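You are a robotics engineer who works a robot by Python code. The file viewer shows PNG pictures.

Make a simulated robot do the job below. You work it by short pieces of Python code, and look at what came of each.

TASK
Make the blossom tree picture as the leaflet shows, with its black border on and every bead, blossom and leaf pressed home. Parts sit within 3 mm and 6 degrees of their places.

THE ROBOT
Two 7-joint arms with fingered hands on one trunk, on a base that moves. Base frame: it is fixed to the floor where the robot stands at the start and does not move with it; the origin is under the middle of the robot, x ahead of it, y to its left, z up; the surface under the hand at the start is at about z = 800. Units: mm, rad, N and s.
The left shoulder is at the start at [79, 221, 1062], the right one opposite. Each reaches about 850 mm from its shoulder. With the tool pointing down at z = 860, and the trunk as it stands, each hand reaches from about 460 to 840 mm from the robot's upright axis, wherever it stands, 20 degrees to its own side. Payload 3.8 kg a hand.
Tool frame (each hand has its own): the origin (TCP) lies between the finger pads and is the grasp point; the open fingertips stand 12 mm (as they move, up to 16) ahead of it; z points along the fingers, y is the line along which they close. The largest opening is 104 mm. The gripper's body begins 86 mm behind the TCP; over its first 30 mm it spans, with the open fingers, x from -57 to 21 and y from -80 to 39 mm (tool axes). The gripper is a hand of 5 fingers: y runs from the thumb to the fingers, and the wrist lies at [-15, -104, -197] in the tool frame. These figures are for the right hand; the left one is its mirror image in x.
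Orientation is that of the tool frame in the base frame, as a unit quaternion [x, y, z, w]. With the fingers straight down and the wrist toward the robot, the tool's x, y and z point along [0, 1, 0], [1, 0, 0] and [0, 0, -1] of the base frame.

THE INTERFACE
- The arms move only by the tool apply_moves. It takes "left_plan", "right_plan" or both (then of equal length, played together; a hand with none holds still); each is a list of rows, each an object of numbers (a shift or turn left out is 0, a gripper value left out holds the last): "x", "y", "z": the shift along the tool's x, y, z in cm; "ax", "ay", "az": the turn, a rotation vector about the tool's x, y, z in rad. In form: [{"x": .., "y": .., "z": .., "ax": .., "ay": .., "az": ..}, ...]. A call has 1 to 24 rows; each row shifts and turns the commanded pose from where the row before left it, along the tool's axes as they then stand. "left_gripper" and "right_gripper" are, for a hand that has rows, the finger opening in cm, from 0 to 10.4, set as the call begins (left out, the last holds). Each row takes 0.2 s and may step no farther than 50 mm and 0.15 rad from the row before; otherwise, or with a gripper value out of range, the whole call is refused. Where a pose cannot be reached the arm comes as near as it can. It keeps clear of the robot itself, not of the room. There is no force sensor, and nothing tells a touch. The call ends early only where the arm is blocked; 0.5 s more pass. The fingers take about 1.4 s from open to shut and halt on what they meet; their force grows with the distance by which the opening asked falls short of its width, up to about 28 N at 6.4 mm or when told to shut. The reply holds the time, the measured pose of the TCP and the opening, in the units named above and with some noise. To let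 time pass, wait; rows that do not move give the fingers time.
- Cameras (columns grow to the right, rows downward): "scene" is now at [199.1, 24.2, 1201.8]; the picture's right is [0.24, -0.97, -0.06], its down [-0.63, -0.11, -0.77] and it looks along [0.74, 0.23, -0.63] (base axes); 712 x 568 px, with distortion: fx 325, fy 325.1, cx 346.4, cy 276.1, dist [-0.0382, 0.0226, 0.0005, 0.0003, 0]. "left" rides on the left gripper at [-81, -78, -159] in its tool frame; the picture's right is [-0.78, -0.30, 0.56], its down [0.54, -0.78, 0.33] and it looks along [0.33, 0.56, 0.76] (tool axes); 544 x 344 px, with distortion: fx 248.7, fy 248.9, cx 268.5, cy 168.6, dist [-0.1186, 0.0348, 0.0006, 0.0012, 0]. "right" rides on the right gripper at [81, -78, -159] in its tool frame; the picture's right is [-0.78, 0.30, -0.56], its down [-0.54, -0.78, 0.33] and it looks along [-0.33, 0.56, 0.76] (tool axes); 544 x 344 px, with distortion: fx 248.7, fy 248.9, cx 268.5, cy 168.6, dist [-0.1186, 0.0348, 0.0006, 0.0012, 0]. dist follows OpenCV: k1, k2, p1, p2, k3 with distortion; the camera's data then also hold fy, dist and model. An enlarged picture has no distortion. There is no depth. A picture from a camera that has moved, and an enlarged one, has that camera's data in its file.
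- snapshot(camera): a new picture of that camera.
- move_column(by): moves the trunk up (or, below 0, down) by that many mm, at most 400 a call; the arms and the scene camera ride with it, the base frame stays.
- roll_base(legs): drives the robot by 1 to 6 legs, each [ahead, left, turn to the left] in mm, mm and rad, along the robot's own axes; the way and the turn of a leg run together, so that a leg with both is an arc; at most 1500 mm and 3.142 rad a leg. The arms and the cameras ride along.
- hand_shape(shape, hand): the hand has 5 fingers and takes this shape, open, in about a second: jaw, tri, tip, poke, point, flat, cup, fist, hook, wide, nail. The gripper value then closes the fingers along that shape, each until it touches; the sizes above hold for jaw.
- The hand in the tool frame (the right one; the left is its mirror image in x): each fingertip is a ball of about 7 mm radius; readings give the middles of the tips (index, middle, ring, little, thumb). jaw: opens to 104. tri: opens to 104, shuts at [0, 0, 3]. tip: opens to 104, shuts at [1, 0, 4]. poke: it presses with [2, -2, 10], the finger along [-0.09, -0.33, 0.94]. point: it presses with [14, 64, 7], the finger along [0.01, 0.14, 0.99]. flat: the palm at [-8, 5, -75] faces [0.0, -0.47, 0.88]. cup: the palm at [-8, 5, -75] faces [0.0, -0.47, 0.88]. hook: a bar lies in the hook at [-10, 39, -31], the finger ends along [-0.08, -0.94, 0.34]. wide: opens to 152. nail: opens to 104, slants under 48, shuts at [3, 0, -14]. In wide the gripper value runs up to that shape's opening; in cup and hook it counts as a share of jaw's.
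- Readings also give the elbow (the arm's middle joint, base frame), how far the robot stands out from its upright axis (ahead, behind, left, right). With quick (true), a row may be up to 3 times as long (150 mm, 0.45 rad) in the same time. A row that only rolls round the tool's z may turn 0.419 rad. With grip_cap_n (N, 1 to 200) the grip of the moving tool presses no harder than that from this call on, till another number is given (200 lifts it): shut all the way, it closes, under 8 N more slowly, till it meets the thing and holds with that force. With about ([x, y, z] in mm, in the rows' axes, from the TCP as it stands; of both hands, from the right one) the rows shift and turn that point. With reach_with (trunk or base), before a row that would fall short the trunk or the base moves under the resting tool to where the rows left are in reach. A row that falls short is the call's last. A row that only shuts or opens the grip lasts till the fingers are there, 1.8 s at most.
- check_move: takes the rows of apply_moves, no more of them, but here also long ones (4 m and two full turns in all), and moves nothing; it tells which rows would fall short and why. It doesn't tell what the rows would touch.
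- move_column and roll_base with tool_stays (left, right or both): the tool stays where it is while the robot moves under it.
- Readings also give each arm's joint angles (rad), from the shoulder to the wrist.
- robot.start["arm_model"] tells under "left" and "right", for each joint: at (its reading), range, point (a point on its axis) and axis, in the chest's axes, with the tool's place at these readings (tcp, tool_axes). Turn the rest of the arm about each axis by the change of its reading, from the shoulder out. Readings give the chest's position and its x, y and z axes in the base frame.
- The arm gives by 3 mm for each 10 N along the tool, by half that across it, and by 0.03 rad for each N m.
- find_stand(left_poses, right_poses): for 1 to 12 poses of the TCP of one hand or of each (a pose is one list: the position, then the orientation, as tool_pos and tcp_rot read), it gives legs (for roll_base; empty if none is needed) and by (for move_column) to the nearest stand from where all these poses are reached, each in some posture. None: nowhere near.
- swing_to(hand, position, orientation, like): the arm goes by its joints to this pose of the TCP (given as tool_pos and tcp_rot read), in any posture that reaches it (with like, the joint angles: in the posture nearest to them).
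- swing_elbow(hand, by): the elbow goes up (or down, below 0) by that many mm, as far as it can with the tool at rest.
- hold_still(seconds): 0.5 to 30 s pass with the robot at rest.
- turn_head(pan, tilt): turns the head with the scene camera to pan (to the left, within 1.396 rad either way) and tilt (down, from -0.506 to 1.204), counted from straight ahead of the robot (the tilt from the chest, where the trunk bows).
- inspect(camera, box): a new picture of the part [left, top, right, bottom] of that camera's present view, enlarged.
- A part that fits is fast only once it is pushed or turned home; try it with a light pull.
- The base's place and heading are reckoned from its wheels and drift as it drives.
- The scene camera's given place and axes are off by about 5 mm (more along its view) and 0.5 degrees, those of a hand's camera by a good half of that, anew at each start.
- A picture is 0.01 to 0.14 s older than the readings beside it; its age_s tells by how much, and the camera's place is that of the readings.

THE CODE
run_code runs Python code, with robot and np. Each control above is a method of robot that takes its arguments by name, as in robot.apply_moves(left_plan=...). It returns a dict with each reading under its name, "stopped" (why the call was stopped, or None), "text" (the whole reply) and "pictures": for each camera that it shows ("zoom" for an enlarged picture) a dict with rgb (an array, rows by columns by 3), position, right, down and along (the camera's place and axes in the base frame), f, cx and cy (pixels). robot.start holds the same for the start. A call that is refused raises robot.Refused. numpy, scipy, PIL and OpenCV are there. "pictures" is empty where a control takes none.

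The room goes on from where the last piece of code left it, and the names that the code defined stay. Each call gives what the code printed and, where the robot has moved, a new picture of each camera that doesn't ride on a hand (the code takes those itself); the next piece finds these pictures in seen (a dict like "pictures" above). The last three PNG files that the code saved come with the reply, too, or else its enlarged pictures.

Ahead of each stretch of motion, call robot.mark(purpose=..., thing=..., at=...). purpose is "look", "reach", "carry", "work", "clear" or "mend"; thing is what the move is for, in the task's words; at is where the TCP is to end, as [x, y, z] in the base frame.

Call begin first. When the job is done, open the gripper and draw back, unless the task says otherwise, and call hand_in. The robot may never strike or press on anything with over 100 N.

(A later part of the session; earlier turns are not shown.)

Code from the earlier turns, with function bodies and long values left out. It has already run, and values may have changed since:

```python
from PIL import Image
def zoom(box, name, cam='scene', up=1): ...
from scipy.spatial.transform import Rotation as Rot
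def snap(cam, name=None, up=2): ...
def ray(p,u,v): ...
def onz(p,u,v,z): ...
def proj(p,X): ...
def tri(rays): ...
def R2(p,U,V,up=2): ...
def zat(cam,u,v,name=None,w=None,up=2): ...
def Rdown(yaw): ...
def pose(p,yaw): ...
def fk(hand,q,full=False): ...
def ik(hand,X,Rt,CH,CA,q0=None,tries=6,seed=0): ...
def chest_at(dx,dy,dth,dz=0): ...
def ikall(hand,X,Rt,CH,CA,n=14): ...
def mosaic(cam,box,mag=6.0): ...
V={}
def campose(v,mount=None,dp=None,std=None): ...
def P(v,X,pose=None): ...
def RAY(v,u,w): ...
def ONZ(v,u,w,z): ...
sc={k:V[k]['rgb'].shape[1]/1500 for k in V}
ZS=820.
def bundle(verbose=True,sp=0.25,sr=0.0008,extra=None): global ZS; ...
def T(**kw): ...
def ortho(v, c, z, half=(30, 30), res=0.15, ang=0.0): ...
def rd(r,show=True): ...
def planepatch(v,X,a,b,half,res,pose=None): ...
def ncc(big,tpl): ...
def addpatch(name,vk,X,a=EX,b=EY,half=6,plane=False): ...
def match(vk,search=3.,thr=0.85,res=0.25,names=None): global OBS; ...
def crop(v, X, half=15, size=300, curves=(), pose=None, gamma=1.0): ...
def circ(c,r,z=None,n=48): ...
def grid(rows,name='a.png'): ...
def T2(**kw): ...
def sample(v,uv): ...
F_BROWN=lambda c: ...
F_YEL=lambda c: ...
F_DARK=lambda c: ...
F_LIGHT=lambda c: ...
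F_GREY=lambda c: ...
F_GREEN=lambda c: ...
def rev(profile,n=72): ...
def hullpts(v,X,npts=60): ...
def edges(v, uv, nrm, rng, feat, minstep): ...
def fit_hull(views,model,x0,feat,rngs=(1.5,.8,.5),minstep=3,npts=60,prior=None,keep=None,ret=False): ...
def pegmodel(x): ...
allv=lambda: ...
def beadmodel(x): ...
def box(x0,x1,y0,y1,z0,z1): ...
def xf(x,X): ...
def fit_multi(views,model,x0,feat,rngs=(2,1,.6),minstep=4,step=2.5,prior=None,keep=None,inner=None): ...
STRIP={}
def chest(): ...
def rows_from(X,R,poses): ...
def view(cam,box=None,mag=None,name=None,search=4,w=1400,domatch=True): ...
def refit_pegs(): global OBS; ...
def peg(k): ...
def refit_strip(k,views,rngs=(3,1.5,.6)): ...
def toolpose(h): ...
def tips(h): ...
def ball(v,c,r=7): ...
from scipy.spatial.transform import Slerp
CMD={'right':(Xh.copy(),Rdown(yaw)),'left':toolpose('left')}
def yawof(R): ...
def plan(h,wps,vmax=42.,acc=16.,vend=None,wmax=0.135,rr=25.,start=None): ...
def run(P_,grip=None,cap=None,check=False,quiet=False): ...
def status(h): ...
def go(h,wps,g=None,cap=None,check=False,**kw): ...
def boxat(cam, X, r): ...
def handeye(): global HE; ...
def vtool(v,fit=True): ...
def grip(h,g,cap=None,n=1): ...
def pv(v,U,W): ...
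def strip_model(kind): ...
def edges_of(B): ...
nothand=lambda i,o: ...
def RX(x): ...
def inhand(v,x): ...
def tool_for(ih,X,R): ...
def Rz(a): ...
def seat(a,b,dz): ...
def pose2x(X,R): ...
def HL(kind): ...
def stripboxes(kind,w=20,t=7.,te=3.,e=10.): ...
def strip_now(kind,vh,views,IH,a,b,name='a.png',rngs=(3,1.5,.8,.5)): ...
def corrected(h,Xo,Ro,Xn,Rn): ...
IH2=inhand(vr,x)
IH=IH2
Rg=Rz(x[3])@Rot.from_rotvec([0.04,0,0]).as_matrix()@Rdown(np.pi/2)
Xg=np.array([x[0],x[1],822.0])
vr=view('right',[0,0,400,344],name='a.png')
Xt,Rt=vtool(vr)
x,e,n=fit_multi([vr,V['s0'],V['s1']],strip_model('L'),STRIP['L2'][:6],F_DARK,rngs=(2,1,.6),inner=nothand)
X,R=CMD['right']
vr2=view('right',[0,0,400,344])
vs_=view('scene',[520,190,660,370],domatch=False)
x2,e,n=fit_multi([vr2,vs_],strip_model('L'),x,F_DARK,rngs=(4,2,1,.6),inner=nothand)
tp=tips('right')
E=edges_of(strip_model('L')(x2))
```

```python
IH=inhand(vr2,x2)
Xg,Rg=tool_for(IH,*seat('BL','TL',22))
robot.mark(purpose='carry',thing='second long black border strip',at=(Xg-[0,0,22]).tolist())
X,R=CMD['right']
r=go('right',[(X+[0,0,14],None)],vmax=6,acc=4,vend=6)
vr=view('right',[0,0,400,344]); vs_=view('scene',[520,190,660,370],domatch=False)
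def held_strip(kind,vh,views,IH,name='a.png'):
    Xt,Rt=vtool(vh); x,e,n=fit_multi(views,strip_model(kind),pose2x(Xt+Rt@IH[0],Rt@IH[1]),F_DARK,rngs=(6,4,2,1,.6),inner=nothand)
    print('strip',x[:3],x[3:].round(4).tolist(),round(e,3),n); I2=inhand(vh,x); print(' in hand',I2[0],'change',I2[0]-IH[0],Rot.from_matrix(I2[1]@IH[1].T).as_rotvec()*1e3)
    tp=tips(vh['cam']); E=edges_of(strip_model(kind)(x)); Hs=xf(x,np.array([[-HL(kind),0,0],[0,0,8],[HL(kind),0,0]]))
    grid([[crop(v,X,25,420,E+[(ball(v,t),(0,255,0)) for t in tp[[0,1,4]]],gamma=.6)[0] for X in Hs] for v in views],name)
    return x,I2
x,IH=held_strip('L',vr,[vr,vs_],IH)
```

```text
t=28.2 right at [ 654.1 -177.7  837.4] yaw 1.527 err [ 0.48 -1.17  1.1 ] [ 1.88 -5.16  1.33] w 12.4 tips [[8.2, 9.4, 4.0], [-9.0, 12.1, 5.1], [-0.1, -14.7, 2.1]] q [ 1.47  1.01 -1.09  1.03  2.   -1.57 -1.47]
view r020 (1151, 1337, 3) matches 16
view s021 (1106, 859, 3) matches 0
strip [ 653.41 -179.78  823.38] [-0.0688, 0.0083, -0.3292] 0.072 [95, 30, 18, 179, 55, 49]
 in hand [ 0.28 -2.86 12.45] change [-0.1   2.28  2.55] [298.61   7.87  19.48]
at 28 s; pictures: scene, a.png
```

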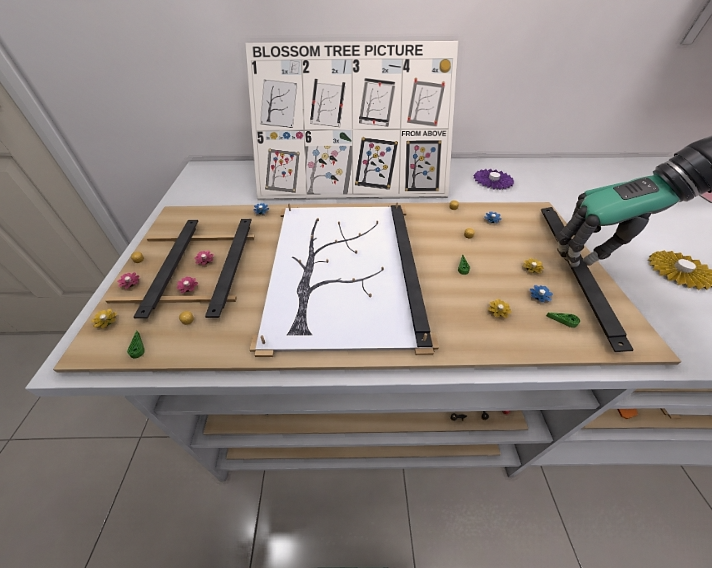

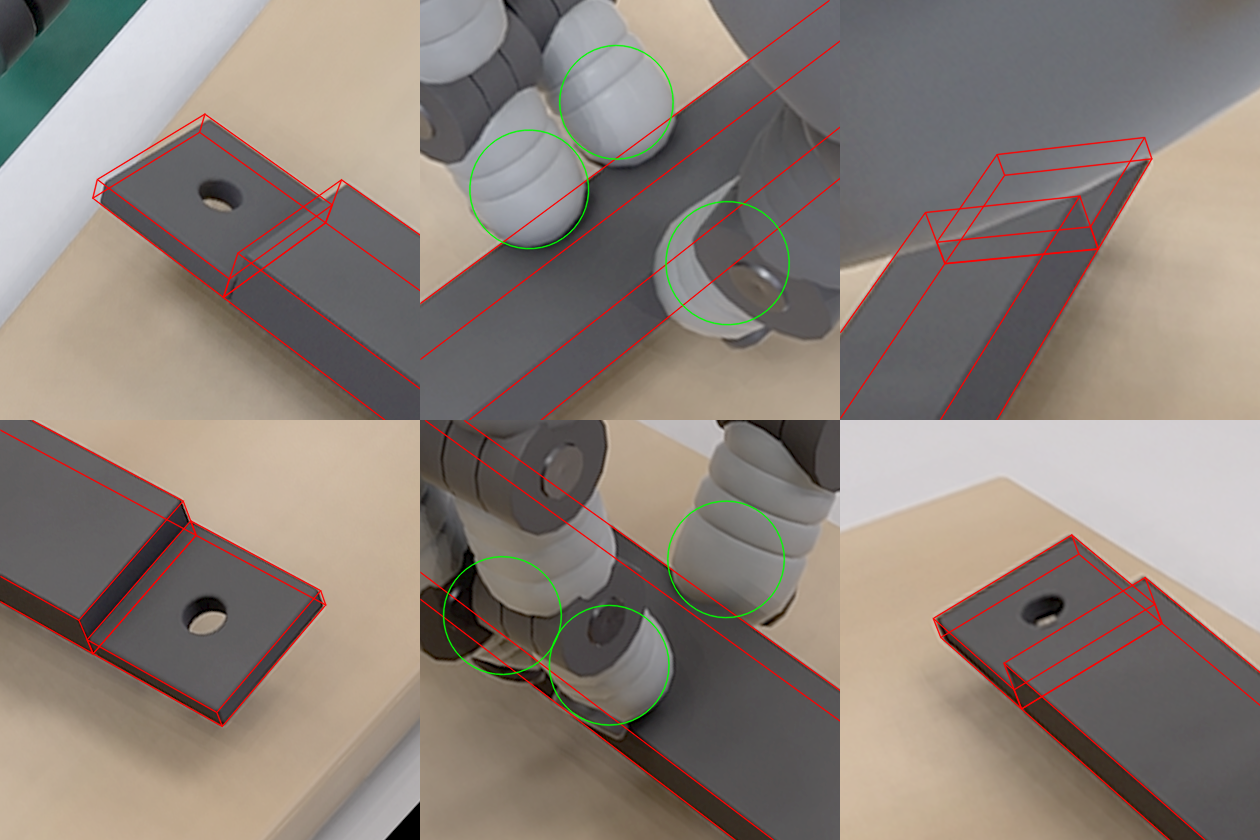

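```python
Xg,Rg=tool_for(IH,*seat('BL','TL',22)); print(Xg)
X,R=CMD['right']; sl=Slerp([0,1],Rot.from_matrix([R,Rg]))
r=go('right',[(X+[0,5,30],sl(0.15).as_matrix()),(Xg+[2,-40,14],Rg),(Xg+[0,0,0.7],Rg)],vmax=38,acc=9,vend=4,rr=30,check=True)
vr=view('right',[0,0,400,344],name='b.png'); vs_=view('scene',[220,170,420,360],name='c.png'); bundle(False)
x=strip_now('L',vr,[vr,vs_],IH,'BL','TL',rngs=(6,4,2,1,.6)); IH2=inhand(vr,x); print(IH2[0]-IH[0],Rot.from_matrix(IH2[1]@IH[1].T).as_rotvec()*1e3)
```

```text
[633.96 311.74 852.19]
t=32.2 right at [633.9 312.4 853.9] yaw 1.668 err [-0.06  0.66  1.01] [ 0.3   1.22 -5.3 ] w 12.3 tips [[7.5, 9.3, 3.2], [-7.5, 10.9, 3.8], [-0.6, -16.4, 3.0]] q [ 1.48  0.26 -1.2   1.13  1.96 -1.01 -1.02]
view r022 (1151, 1337, 3) matches 20
view s023 (1151, 1209, 3) matches 25
strip [634.11 314.98 839.45] [0.0998, -0.0182, 0.0575] 0.052 [155, 53, 11, 159, 56, 0]
 hole-peg BL [ 0.8  -2.37 19.14] TL [ 0.21  5.21 24.85]
 actual-cmd [-0.62  1.51 -0.14] [-3.6  -1.03 -3.48]
[-0.96 -0.37  0.58] [-61.57  -6.95 -31.84]
at 32 s; pictures: scene, b.png, c.png, a.png
```

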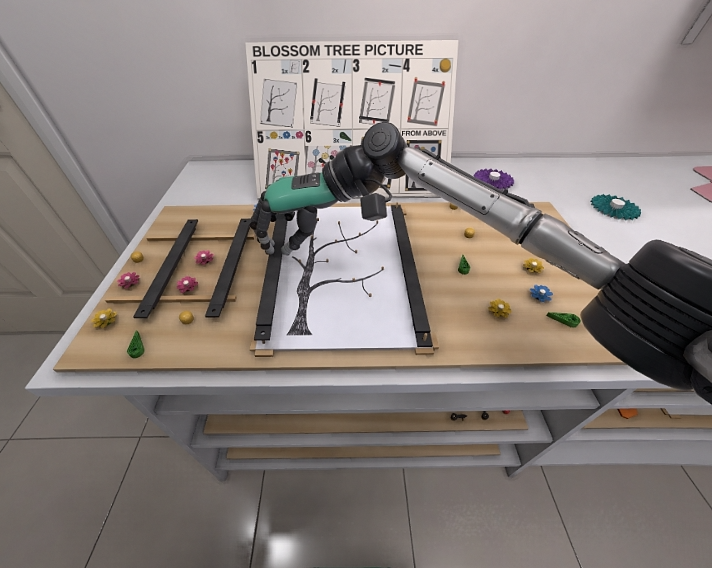

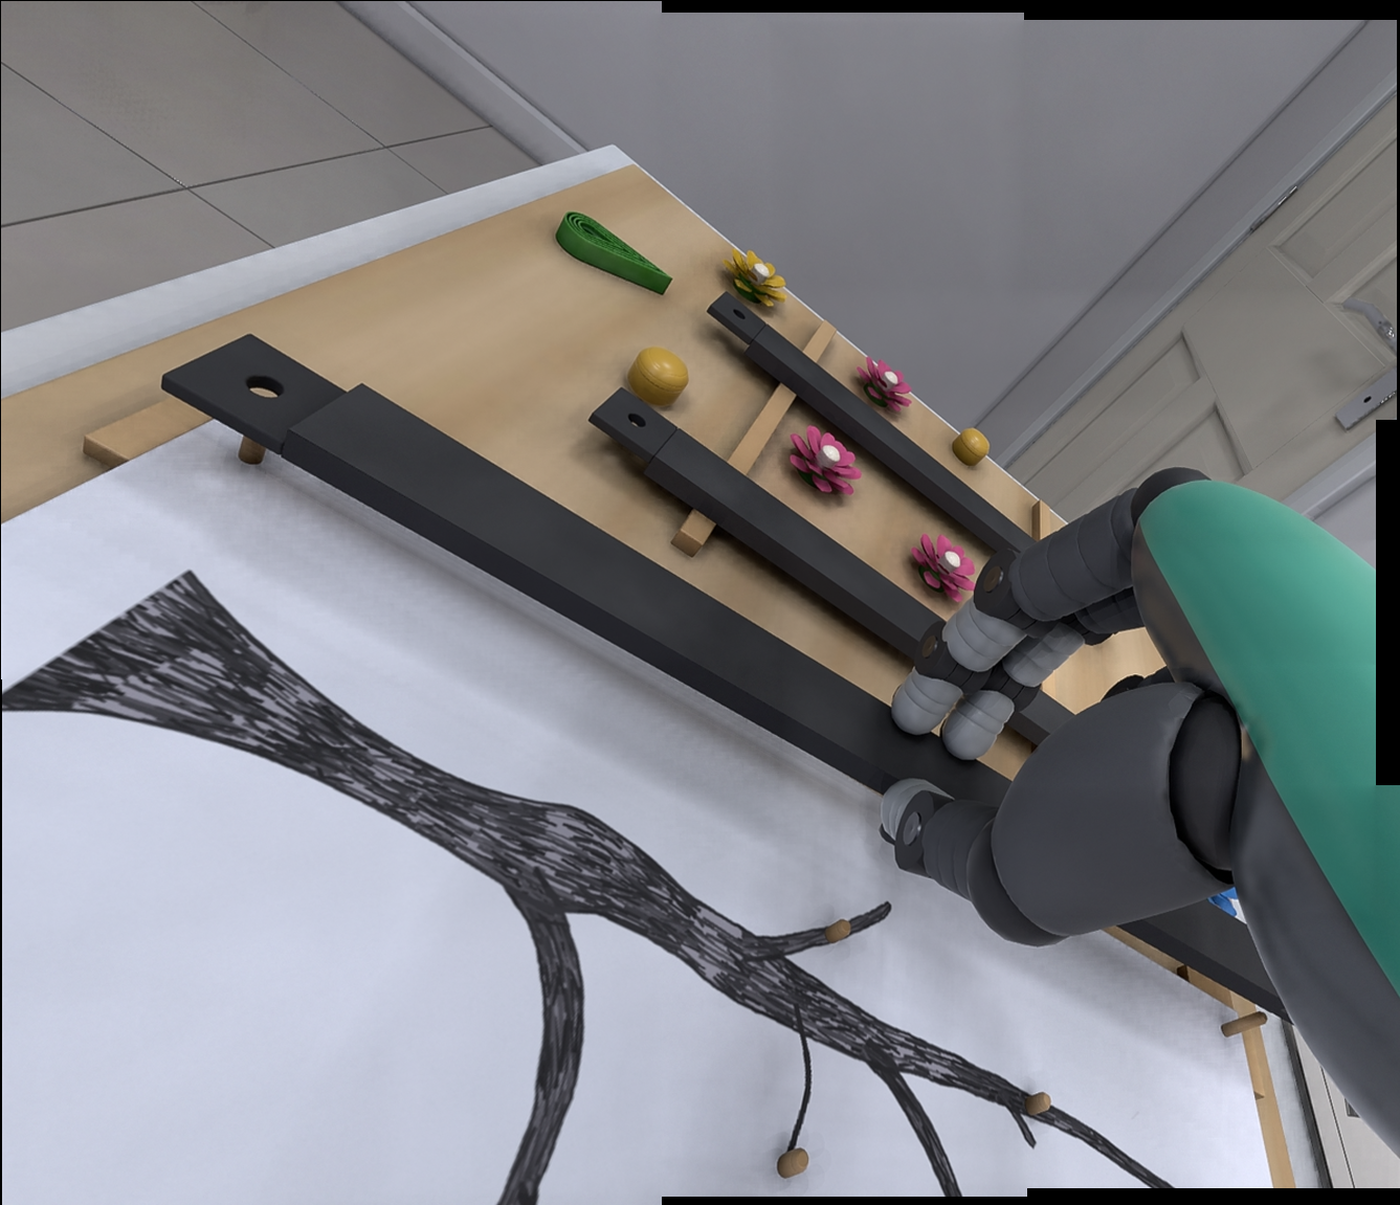

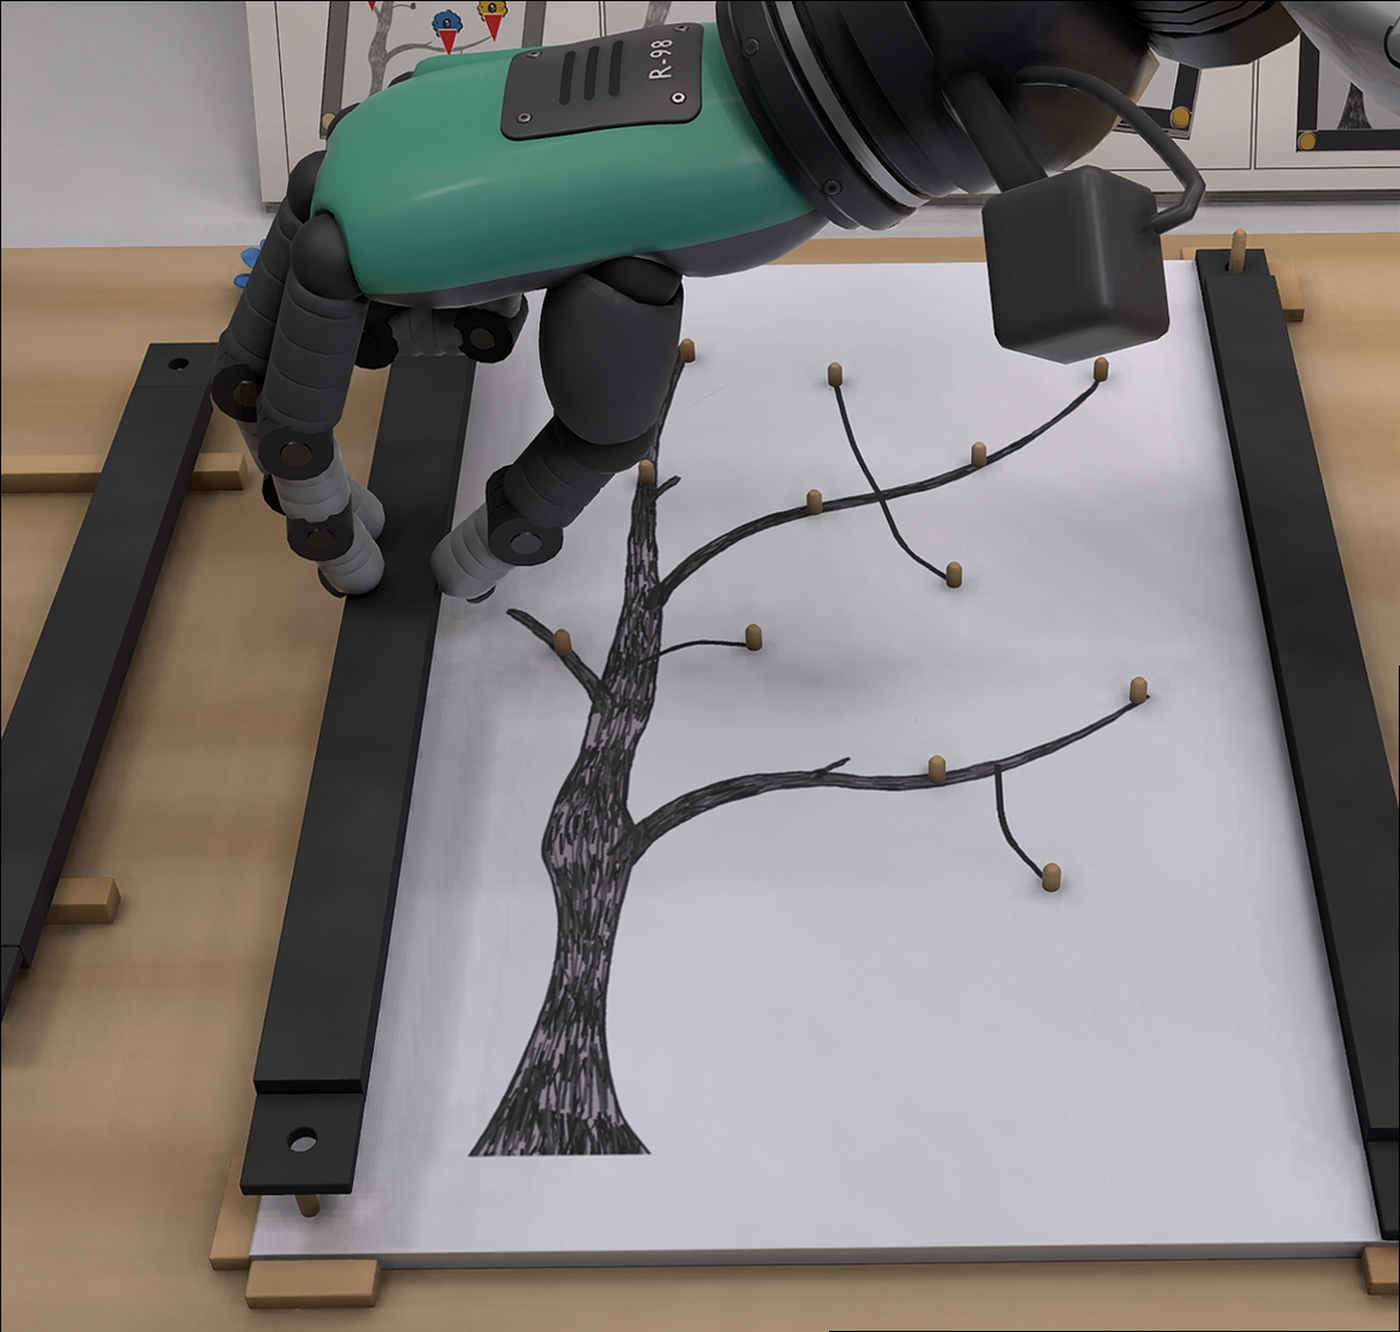

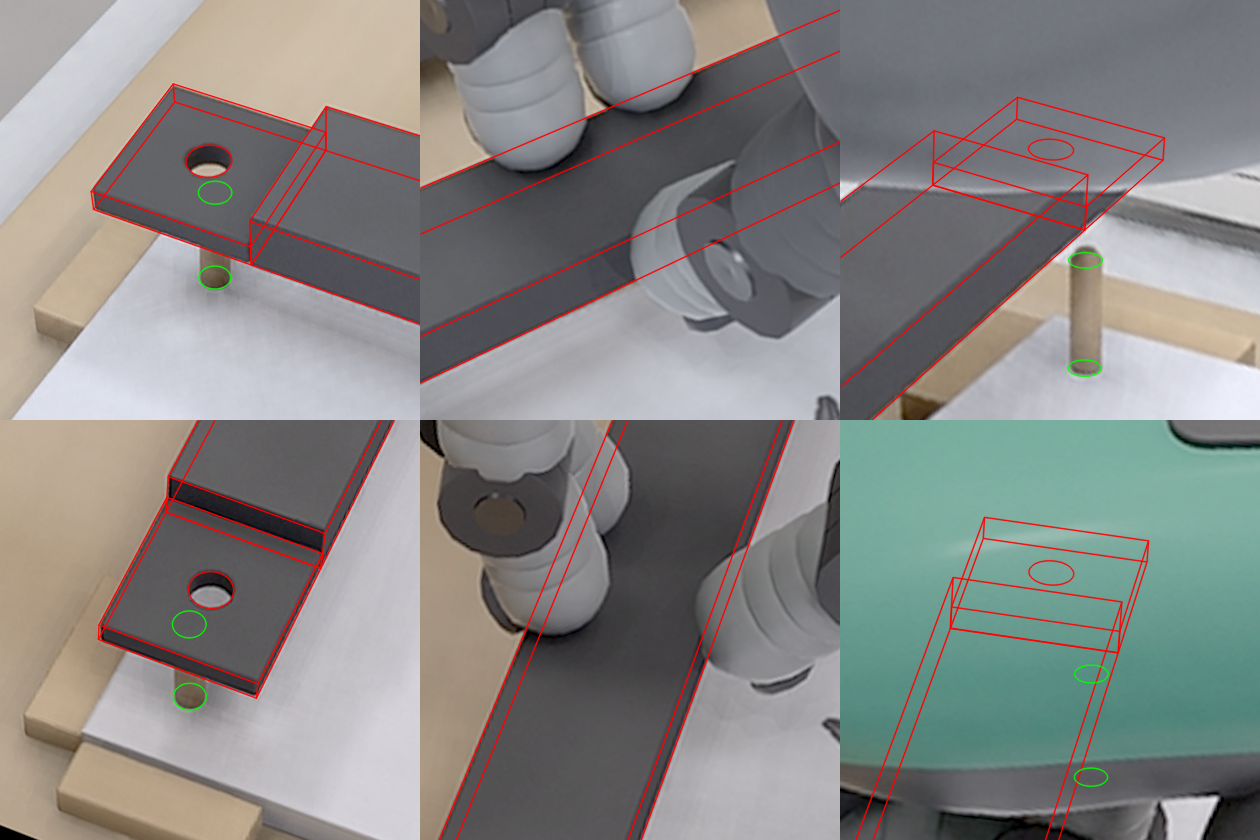

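```python
IH=IH2
Xs,Rs=seat('BL','TL',18.2); Rs=Rs@Rot.from_rotvec([0.02,0,0]).as_matrix()
r=go('right',[corrected('right',x[:3],RX(x),Xs,Rs)],vmax=3,acc=3,vend=2,wmax=0.025)
vr=view('right',[0,0,400,344]); vs_=view('scene',[220,200,420,360]); bundle(False)
x=strip_now('L',vr,[vr,vs_],IH,'BL','TL'); IH2=inhand(vr,x); print(IH2[0]-IH[0],Rot.from_matrix(IH2[1]@IH[1].T).as_rotvec()*1e3)
```

```text
t=33.3 right at [633.8 310.5 850.8] yaw 1.638 err [ 0.22 -0.35  1.59] [-0.12  0.95 -4.4 ] w 13.2 tips [[9.6, 9.2, 2.2], [-9.3, 11.5, 3.7], [-0.2, -15.3, 2.1]] q [ 1.5   0.26 -1.22  1.13  1.93 -1.   -0.96]
view r024 (1151, 1337, 3) matches 21
view s025 (969, 1208, 3) matches 24
strip [633.76 313.05 836.07] [0.0444, 0.013, 0.0133] 0.057 [161, 55, 18, 165, 55, 0]
 hole-peg BL [-0.25  4.24 20.6 ] TL [ 0.43 -5.29 16.53]
 actual-cmd [-0.46  0.83  0.07] [-1.5  -0.71 -3.97]
[-0.05  0.2  -0.11] [ 8.82  2.34 32.91]
at 33 s; pictures: scene, a.png
```

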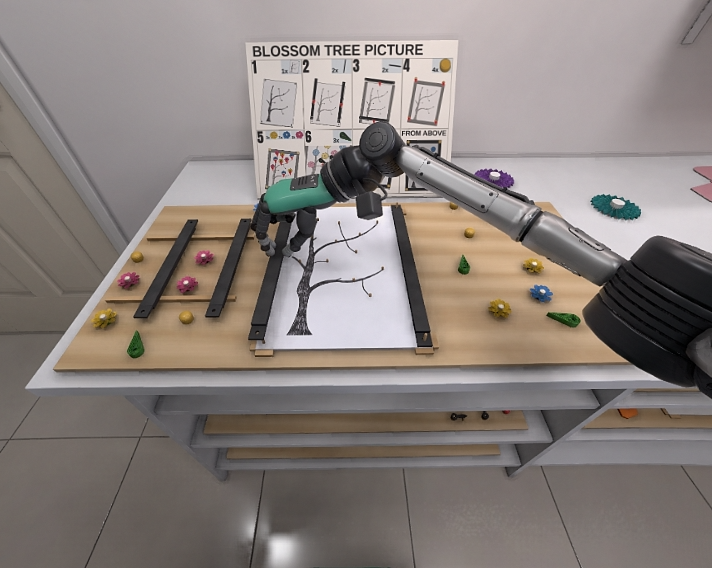

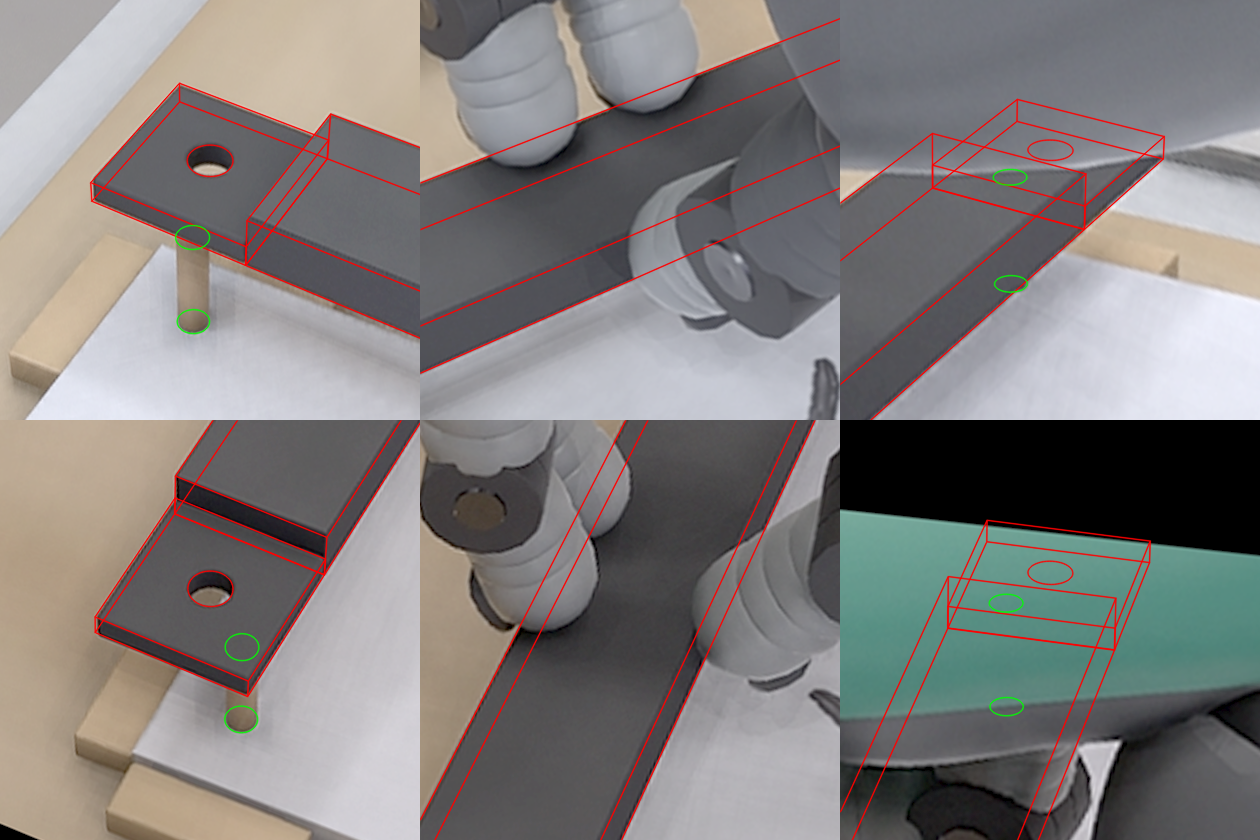

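```python
IH=IH2
vr=view('right',[0,0,400,344]); vs_=view('scene',[220,200,420,360]); bundle(False)
x=strip_now('L',vr,[vr,vs_],IH,'BL','TL',name=None,rngs=(6,4,2,1,.6)); IH2=inhand(vr,x); print(IH2[0]-IH[0],Rot.from_matrix(IH2[1]@IH[1].T).as_rotvec()*1e3)
r=rd(robot.hold_still(seconds=0.5),False); status('right')
vr=view('right',[0,0,400,344]); vs_=view('scene',[220,200,420,360]); bundle(False)
x=strip_now('L',vr,[vr,vs_],IH,'BL','TL',rngs=(6,4,2,1,.6)); IH2=inhand(vr,x); print(IH2[0]-IH[0],Rot.from_matrix(IH2[1]@IH[1].T).as_rotvec()*1e3)
```

```text
view r026 (1151, 1337, 3) matches 21
view s027 (969, 1208, 3) matches 24
strip [633.78 313.05 836.11] [0.0441, 0.013, 0.0123] 0.059 [161, 54, 18, 167, 55, 0]
 hole-peg BL [-0.26  4.23 20.61] TL [ 0.42 -5.29 16.53]
 actual-cmd [-0.39  0.88  0.1 ] [-1.41 -0.71 -4.1 ]
[ 0.06 -0.04 -0.02] [1.1  0.01 0.17]
t=33.8 right at [634.1 310.6 850.3] yaw 1.638 err [ 0.52 -0.25  1.09] [-0.12  0.95 -4.4 ] w 13.2 tips [[9.6, 9.2, 2.2], [-9.3, 11.5, 3.7], [-0.2, -15.3, 2.1]] q [ 1.5   0.26 -1.22  1.13  1.93 -1.   -0.96]
view r028 (1151, 1337, 3) matches 21
view s029 (969, 1208, 3) matches 24
strip [634.01 313.15 835.71] [0.0439, 0.0097, 0.0127] 0.059 [164, 54, 18, 162, 51, 0]
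 hole-peg BL [ 0.01  4.44 19.66] TL [ 0.71 -5.28 16.62]
 actual-cmd [-0.23  1.06 -0.34] [-1.38 -1.   -3.37]
[-0.   -0.11 -0.09] [ 0.79 -3.2   0.15]
at 34 s; pictures: scene, a.png
```

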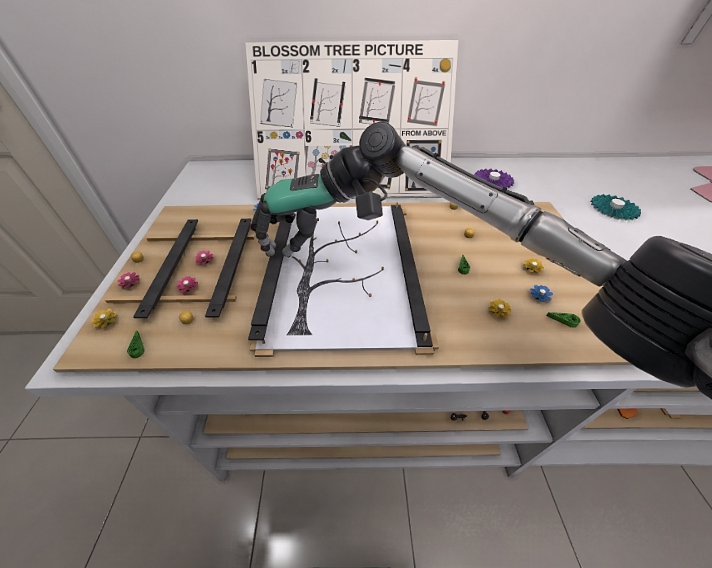

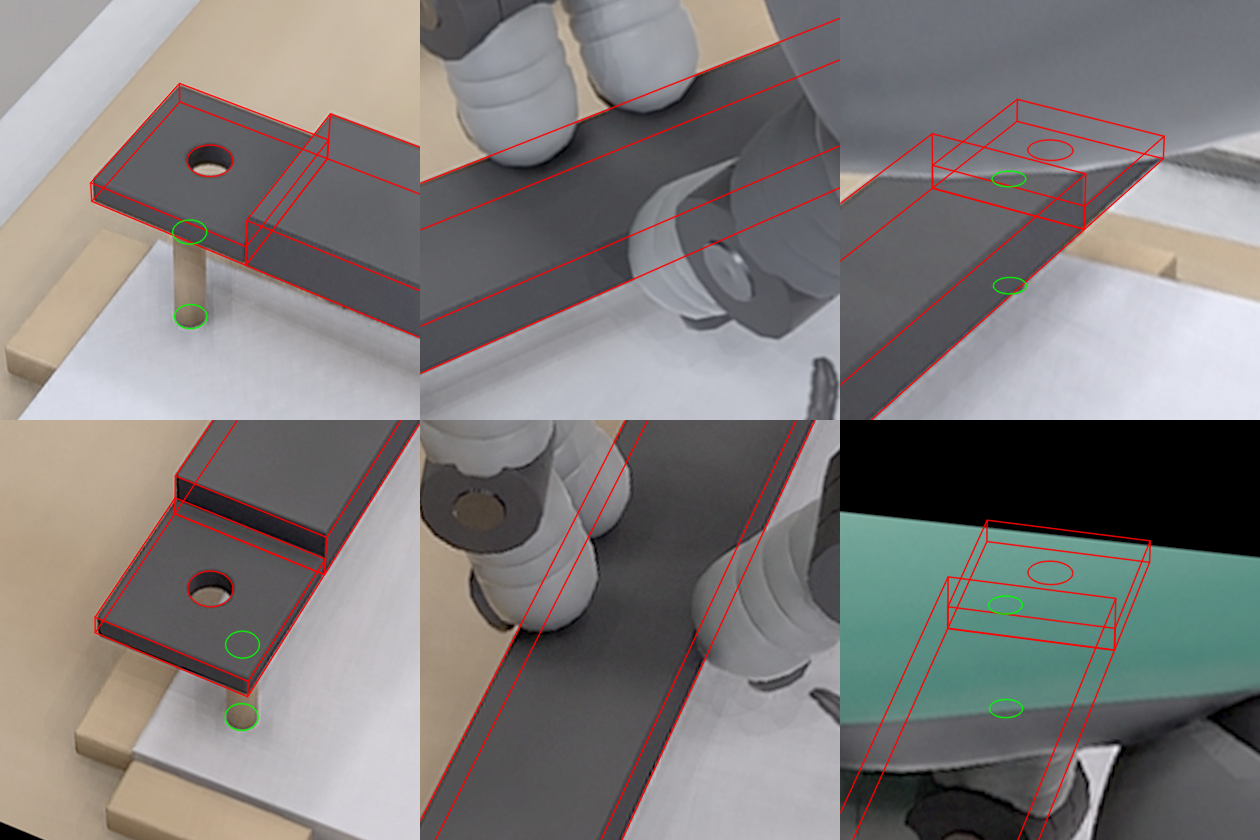

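```python
IH=IH2
Xs,Rs=seat('BL','TL',18.6); Rs=Rs@Rot.from_rotvec([0.015,-0.002,0]).as_matrix()
X1,R1=corrected('right',x[:3],RX(x),x[:3]+[0,0,1.0],Rot.from_euler('ZYX',[x[3]+0.006,-0.002,x[5]]).as_matrix())
X2,R2_=corrected('right',x[:3],RX(x),Xs,Rs)
sl=Slerp([0,1],Rot.from_matrix([R1,R2_]))
r=run({'right':[(X1,R1),((X1+X2)/2,sl(0.45).as_matrix()),(X2,sl(0.85).as_matrix()),(X2,R2_)]})
vr=view('right',[0,0,400,344]); vs_=view('scene',[220,200,420,360]); bundle(False)
x=strip_now('L',vr,[vr,vs_],IH,'BL','TL',rngs=(6,4,2,1,.6)); IH2=inhand(vr,x); print(IH2[0]-IH[0],Rot.from_matrix(IH2[1]@IH[1].T).as_rotvec()*1e3)
```

```text
t=34.8 right at [634.1 310.8 850.4] yaw 1.670 err [ 0.96 -0.41  0.74] [-2.4   1.63 -6.87] w 12.7 tips [[8.5, 10.3, 3.1], [-9.3, 11.5, 3.7], [1.2, -15.5, 2.5]] q [ 1.5   0.25 -1.21  1.11  1.94 -1.03 -1.  ]
view r030 (1151, 1337, 3) matches 21
view s031 (969, 1208, 3) matches 24
strip [633.66 313.31 835.36] [0.024, -0.0007, 0.0517] 0.064 [170, 54, 23, 174, 51, 0]
 hole-peg BL [-0.48  7.62 17.67] TL [ 0.44 -8.22 17.89]
 actual-cmd [ 0.24  0.97 -0.84] [-3.45  1.18 -5.33]
[ 0.48 -0.19  0.25] [-38.08 -18.8   45.8 ]
at 35 s; pictures: scene, a.png
```

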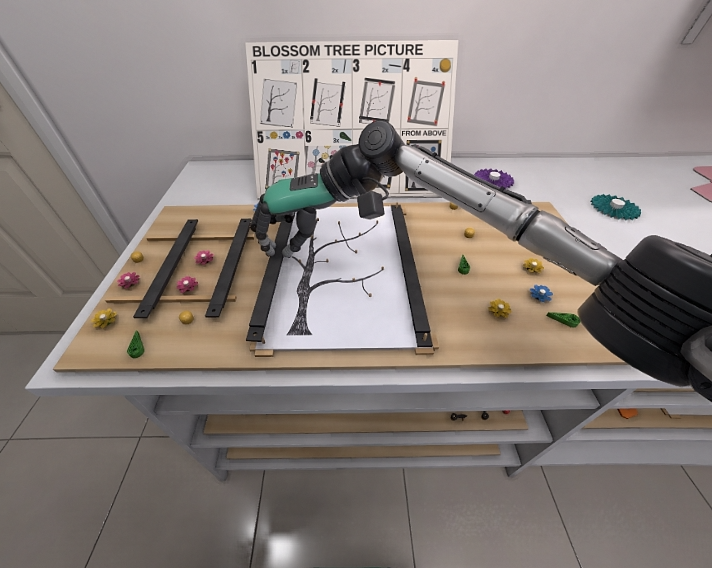

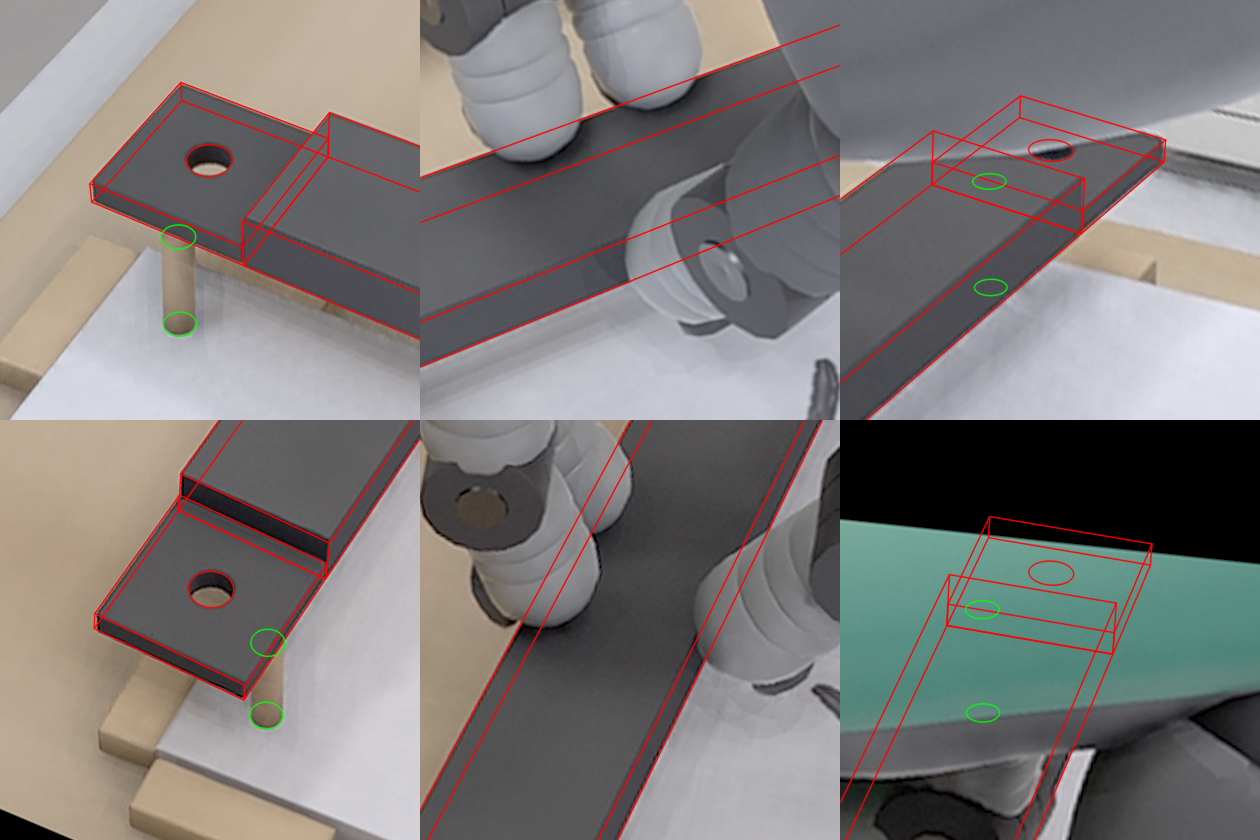

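```python
IH=IH2; IHref=IH
def quick_ih(IH):
    v=view('right',[0,40,360,270]); w=view('scene',[230,250,330,350],domatch=False)
    Xt,Rt=vtool(v); x,e,n=fit_multi([v,w],strip_model('L'),pose2x(Xt+Rt@IH[0],Rt@IH[1]),F_DARK,rngs=(8,5,3,1.5,.6),inner=nothand)
    I2=inhand(v,x); print('   ',x[3:].round(4).tolist(),round(e,3),I2[0]-IHref[0],Rot.from_matrix(I2[1]@IHref[1].T).as_rotvec()*1e3); return I2
for i in range(3):
    r=rd(robot.hold_still(seconds=0.5),False); status('right'); IH=quick_ih(IH)
```

```text
t=35.3 right at [634.  311.  850.6] yaw 1.672 err [ 0.86 -0.21  0.94] [-2.4  1.3 -4.9] w 13.2 tips [[8.5, 10.3, 3.1], [-9.3, 11.5, 3.7], [1.2, -15.5, 2.5]] q [ 1.5   0.25 -1.21  1.11  1.94 -1.03 -1.  ]
view r032 (786, 1188, 3) matches 11
view s033 (609, 718, 3) matches 0
    [0.034, -0.0023, 0.0372] 0.082 [-0.02 -0.   -0.22] [ 14.53   3.17 -10.29]
t=35.8 right at [634.  310.9 850.6] yaw 1.672 err [ 0.86 -0.31  0.94] [-2.4  1.3 -4.9] w 13.2 tips [[8.5, 10.3, 3.1], [-9.3, 11.5, 3.7], [1.2, -15.5, 2.5]] q [ 1.5   0.25 -1.21  1.11  1.94 -1.03 -1.  ]
view r034 (786, 1188, 3) matches 11
view s035 (609, 718, 3) matches 0
    [0.0338, -0.0026, 0.0374] 0.08 [-0.01 -0.05 -0.31] [ 14.35   2.83 -10.24]
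t=36.3 right at [634.  310.9 850.6] yaw 1.670 err [ 0.86 -0.31  0.94] [-2.4   1.63 -6.87] w 13.1 tips [[8.5, 10.3, 3.1], [-9.3, 11.5, 3.7], [-0.3, -15.4, 2.3]] q [ 1.5   0.25 -1.21  1.11  1.94 -1.03 -1.  ]
view r036 (786, 1188, 3) matches 11
view s037 (609, 718, 3) matches 0
    [0.0486, 0.0041, 0.0296] 0.076 [-0.46  0.06 -0.13] [ 21.63  14.37 -22.14]
at 36 s; pictures: scene, 498_zoom.png, 499_zoom.png, 500_zoom.png
```

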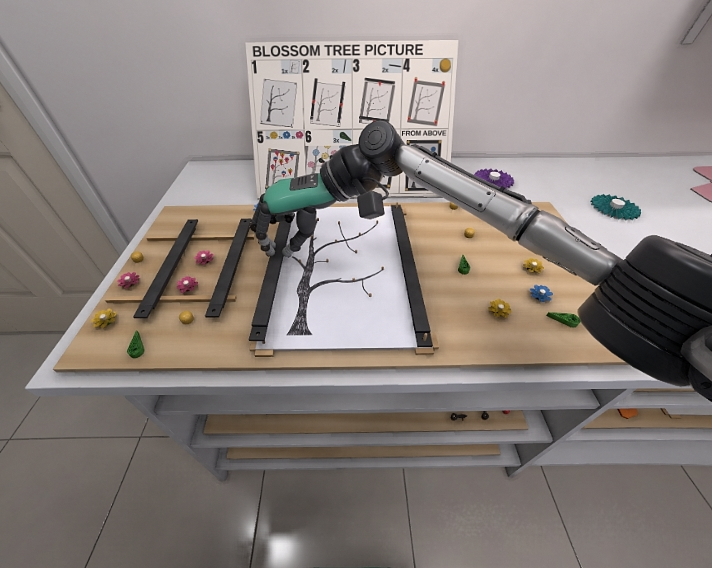

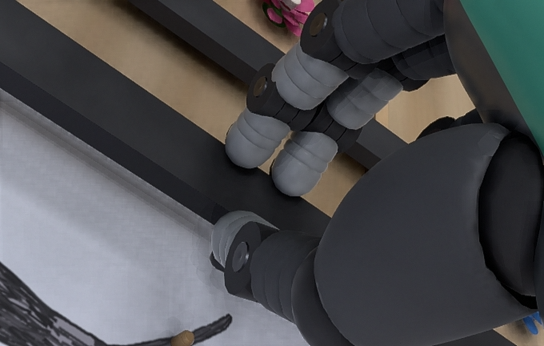

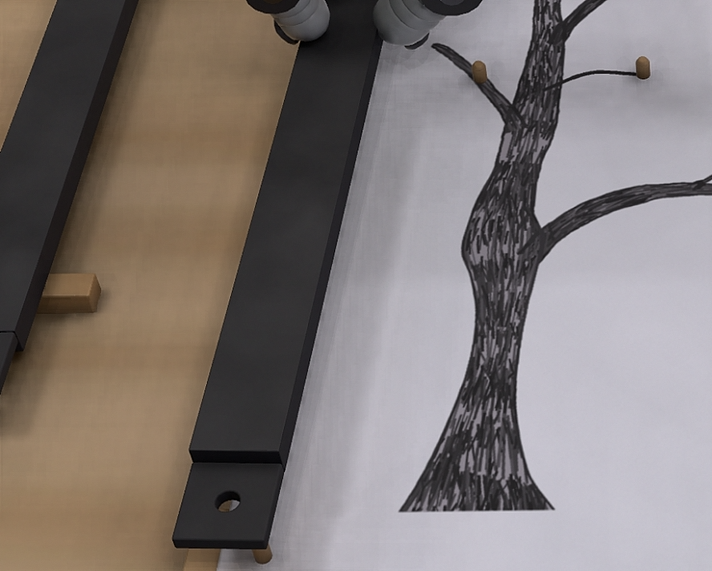

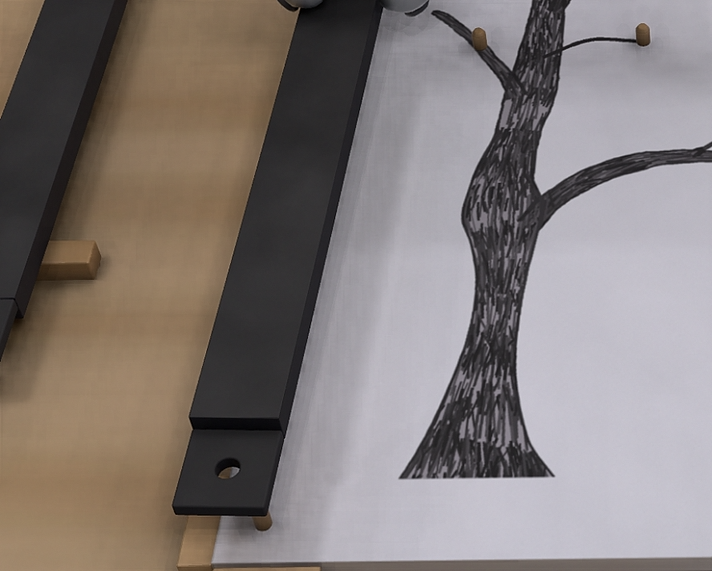

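```python
Xt,Rt=vtool(V['r036']); x=pose2x(Xt+Rt@IH[0],Rt@IH[1])
Xs,Rs=seat('BL','TL',19.5); Rs=Rs@Rot.from_rotvec([0.025,0,0]).as_matrix()
X2,R2_=corrected('right',x[:3],RX(x),Xs,Rs)
ps=plan('right',[(X2,R2_)],vmax=3,acc=3,vend=2,wmax=0.015)
r=run({'right':ps+[ps[-1]]*2},{'right':0},cap=14)
IHref=IH; IH=quick_ih(IH)
r=rd(robot.hold_still(seconds=0.7),False); status('right')
vr=view('right',[0,0,400,344]); vs_=view('scene',[220,200,420,360]); bundle(False)
x=strip_now('L',vr,[vr,vs_],IH,'BL','TL',rngs=(6,4,2,1,.6)); IH2=inhand(vr,x); print(IH2[0]-IH[0],Rot.from_matrix(IH2[1]@IH[1].T).as_rotvec()*1e3)
```

```text
t=37.4 right at [632.1 311.4 851.4] yaw 1.702 err [-0.16  0.11  0.09] [ 1.94  6.67 -0.39] w 9.5 tips [[8.8, 9.3, 2.5], [-8.1, 12.1, 5.1], [-0.7, -13.7, 1.9]] q [ 1.52  0.24 -1.23  1.08  1.98 -1.05 -1.04]
view r038 (786, 1188, 3) matches 11
view s039 (609, 718, 3) matches 0
    [0.1856, 0.0192, -0.0292] 0.054 [0.55 1.19 1.3 ] [ 56.03  50.39 -95.7 ]
t=38.1 right at [632.1 311.3 851.3] yaw 1.702 err [-0.16  0.01 -0.01] [ 1.81  8.64 -0.06] w 7.0 tips [[6.6, 4.9, 2.0], [-8.1, 1.0, 0.1], [1.9, -5.6, 0.0]] q [ 1.52  0.24 -1.23  1.08  1.98 -1.05 -1.04]
pose spread in mosaic 0.10000000000002274
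view r040 (1151, 1337, 3) matches 21
view s041 (969, 1208, 3) matches 24
strip [628.37 319.82 832.24] [0.1526, 0.0893, -0.0429] 0.037 [120, 3, 30, 9, 0, 0]
 hole-peg BL [-3.49 -5.93 28.64] TL [-7.37 18.33  0.71]
 actual-cmd [0.25 1.43 0.07] [-0.16  4.56 -0.97]
[3.58 3.07 6.27] [17.39 54.25 52.17]
at 38 s; pictures: scene, a.png
```

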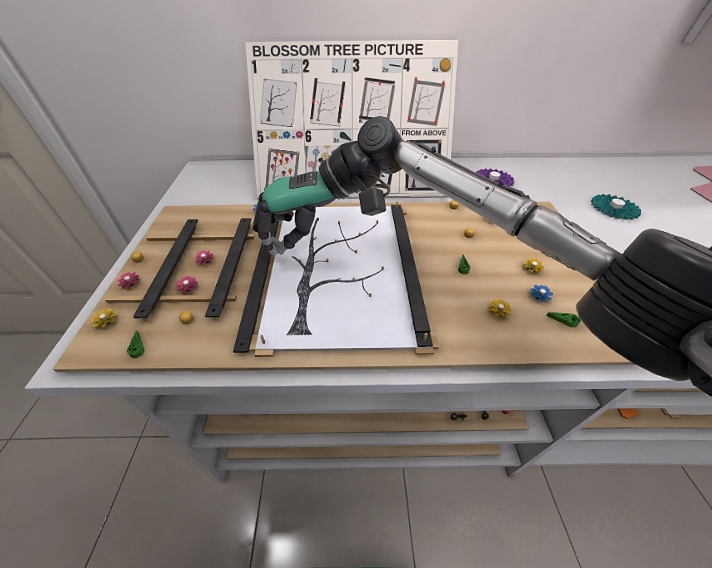

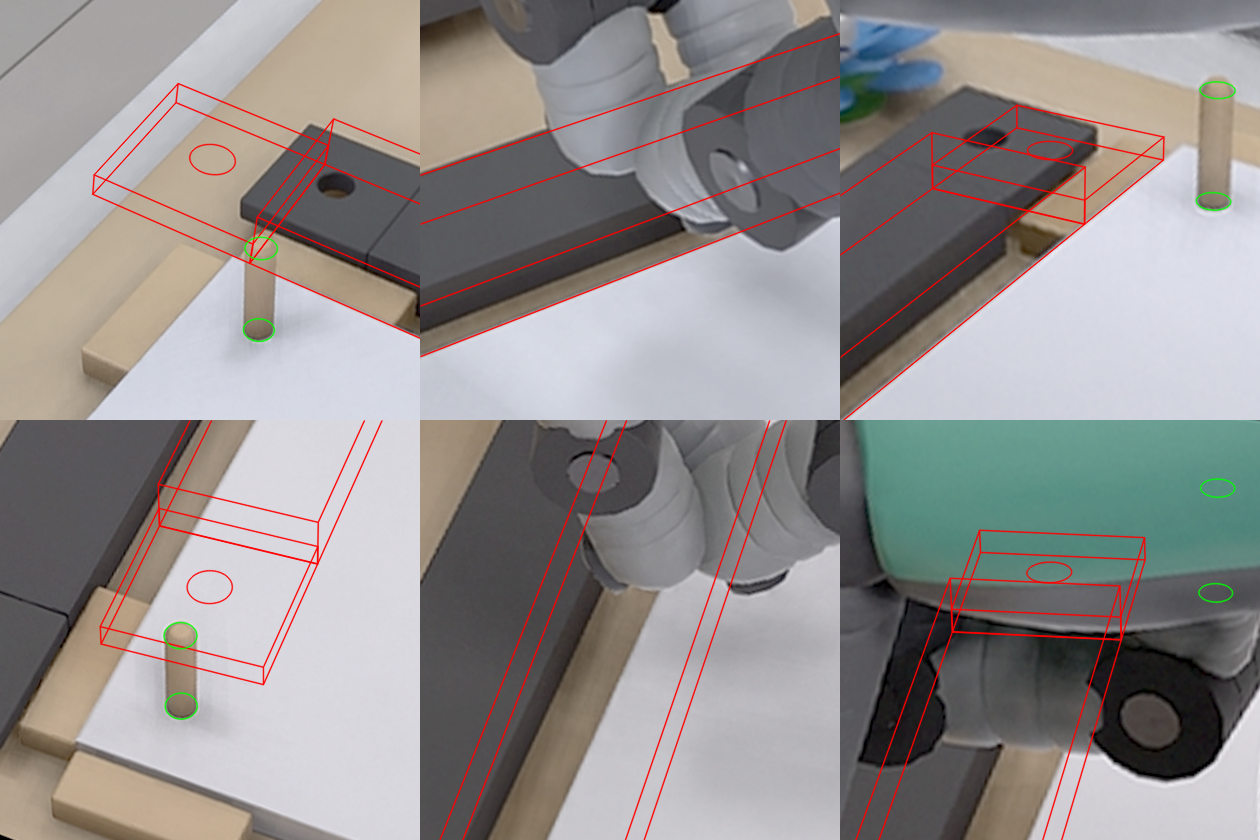

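```python
vs_=view('scene',[90,180,340,370],name='a.png')
im=Image.fromarray((255*(vr['rgb']/255.)**0.7).astype(np.uint8)); sc[vr['key']]=1; im.save('b.png'); print(im.size)
```

```text
view s042 (1166, 1526, 3) matches 21
(1337, 1151)
at 38 s; pictures: a.png, b.png
```

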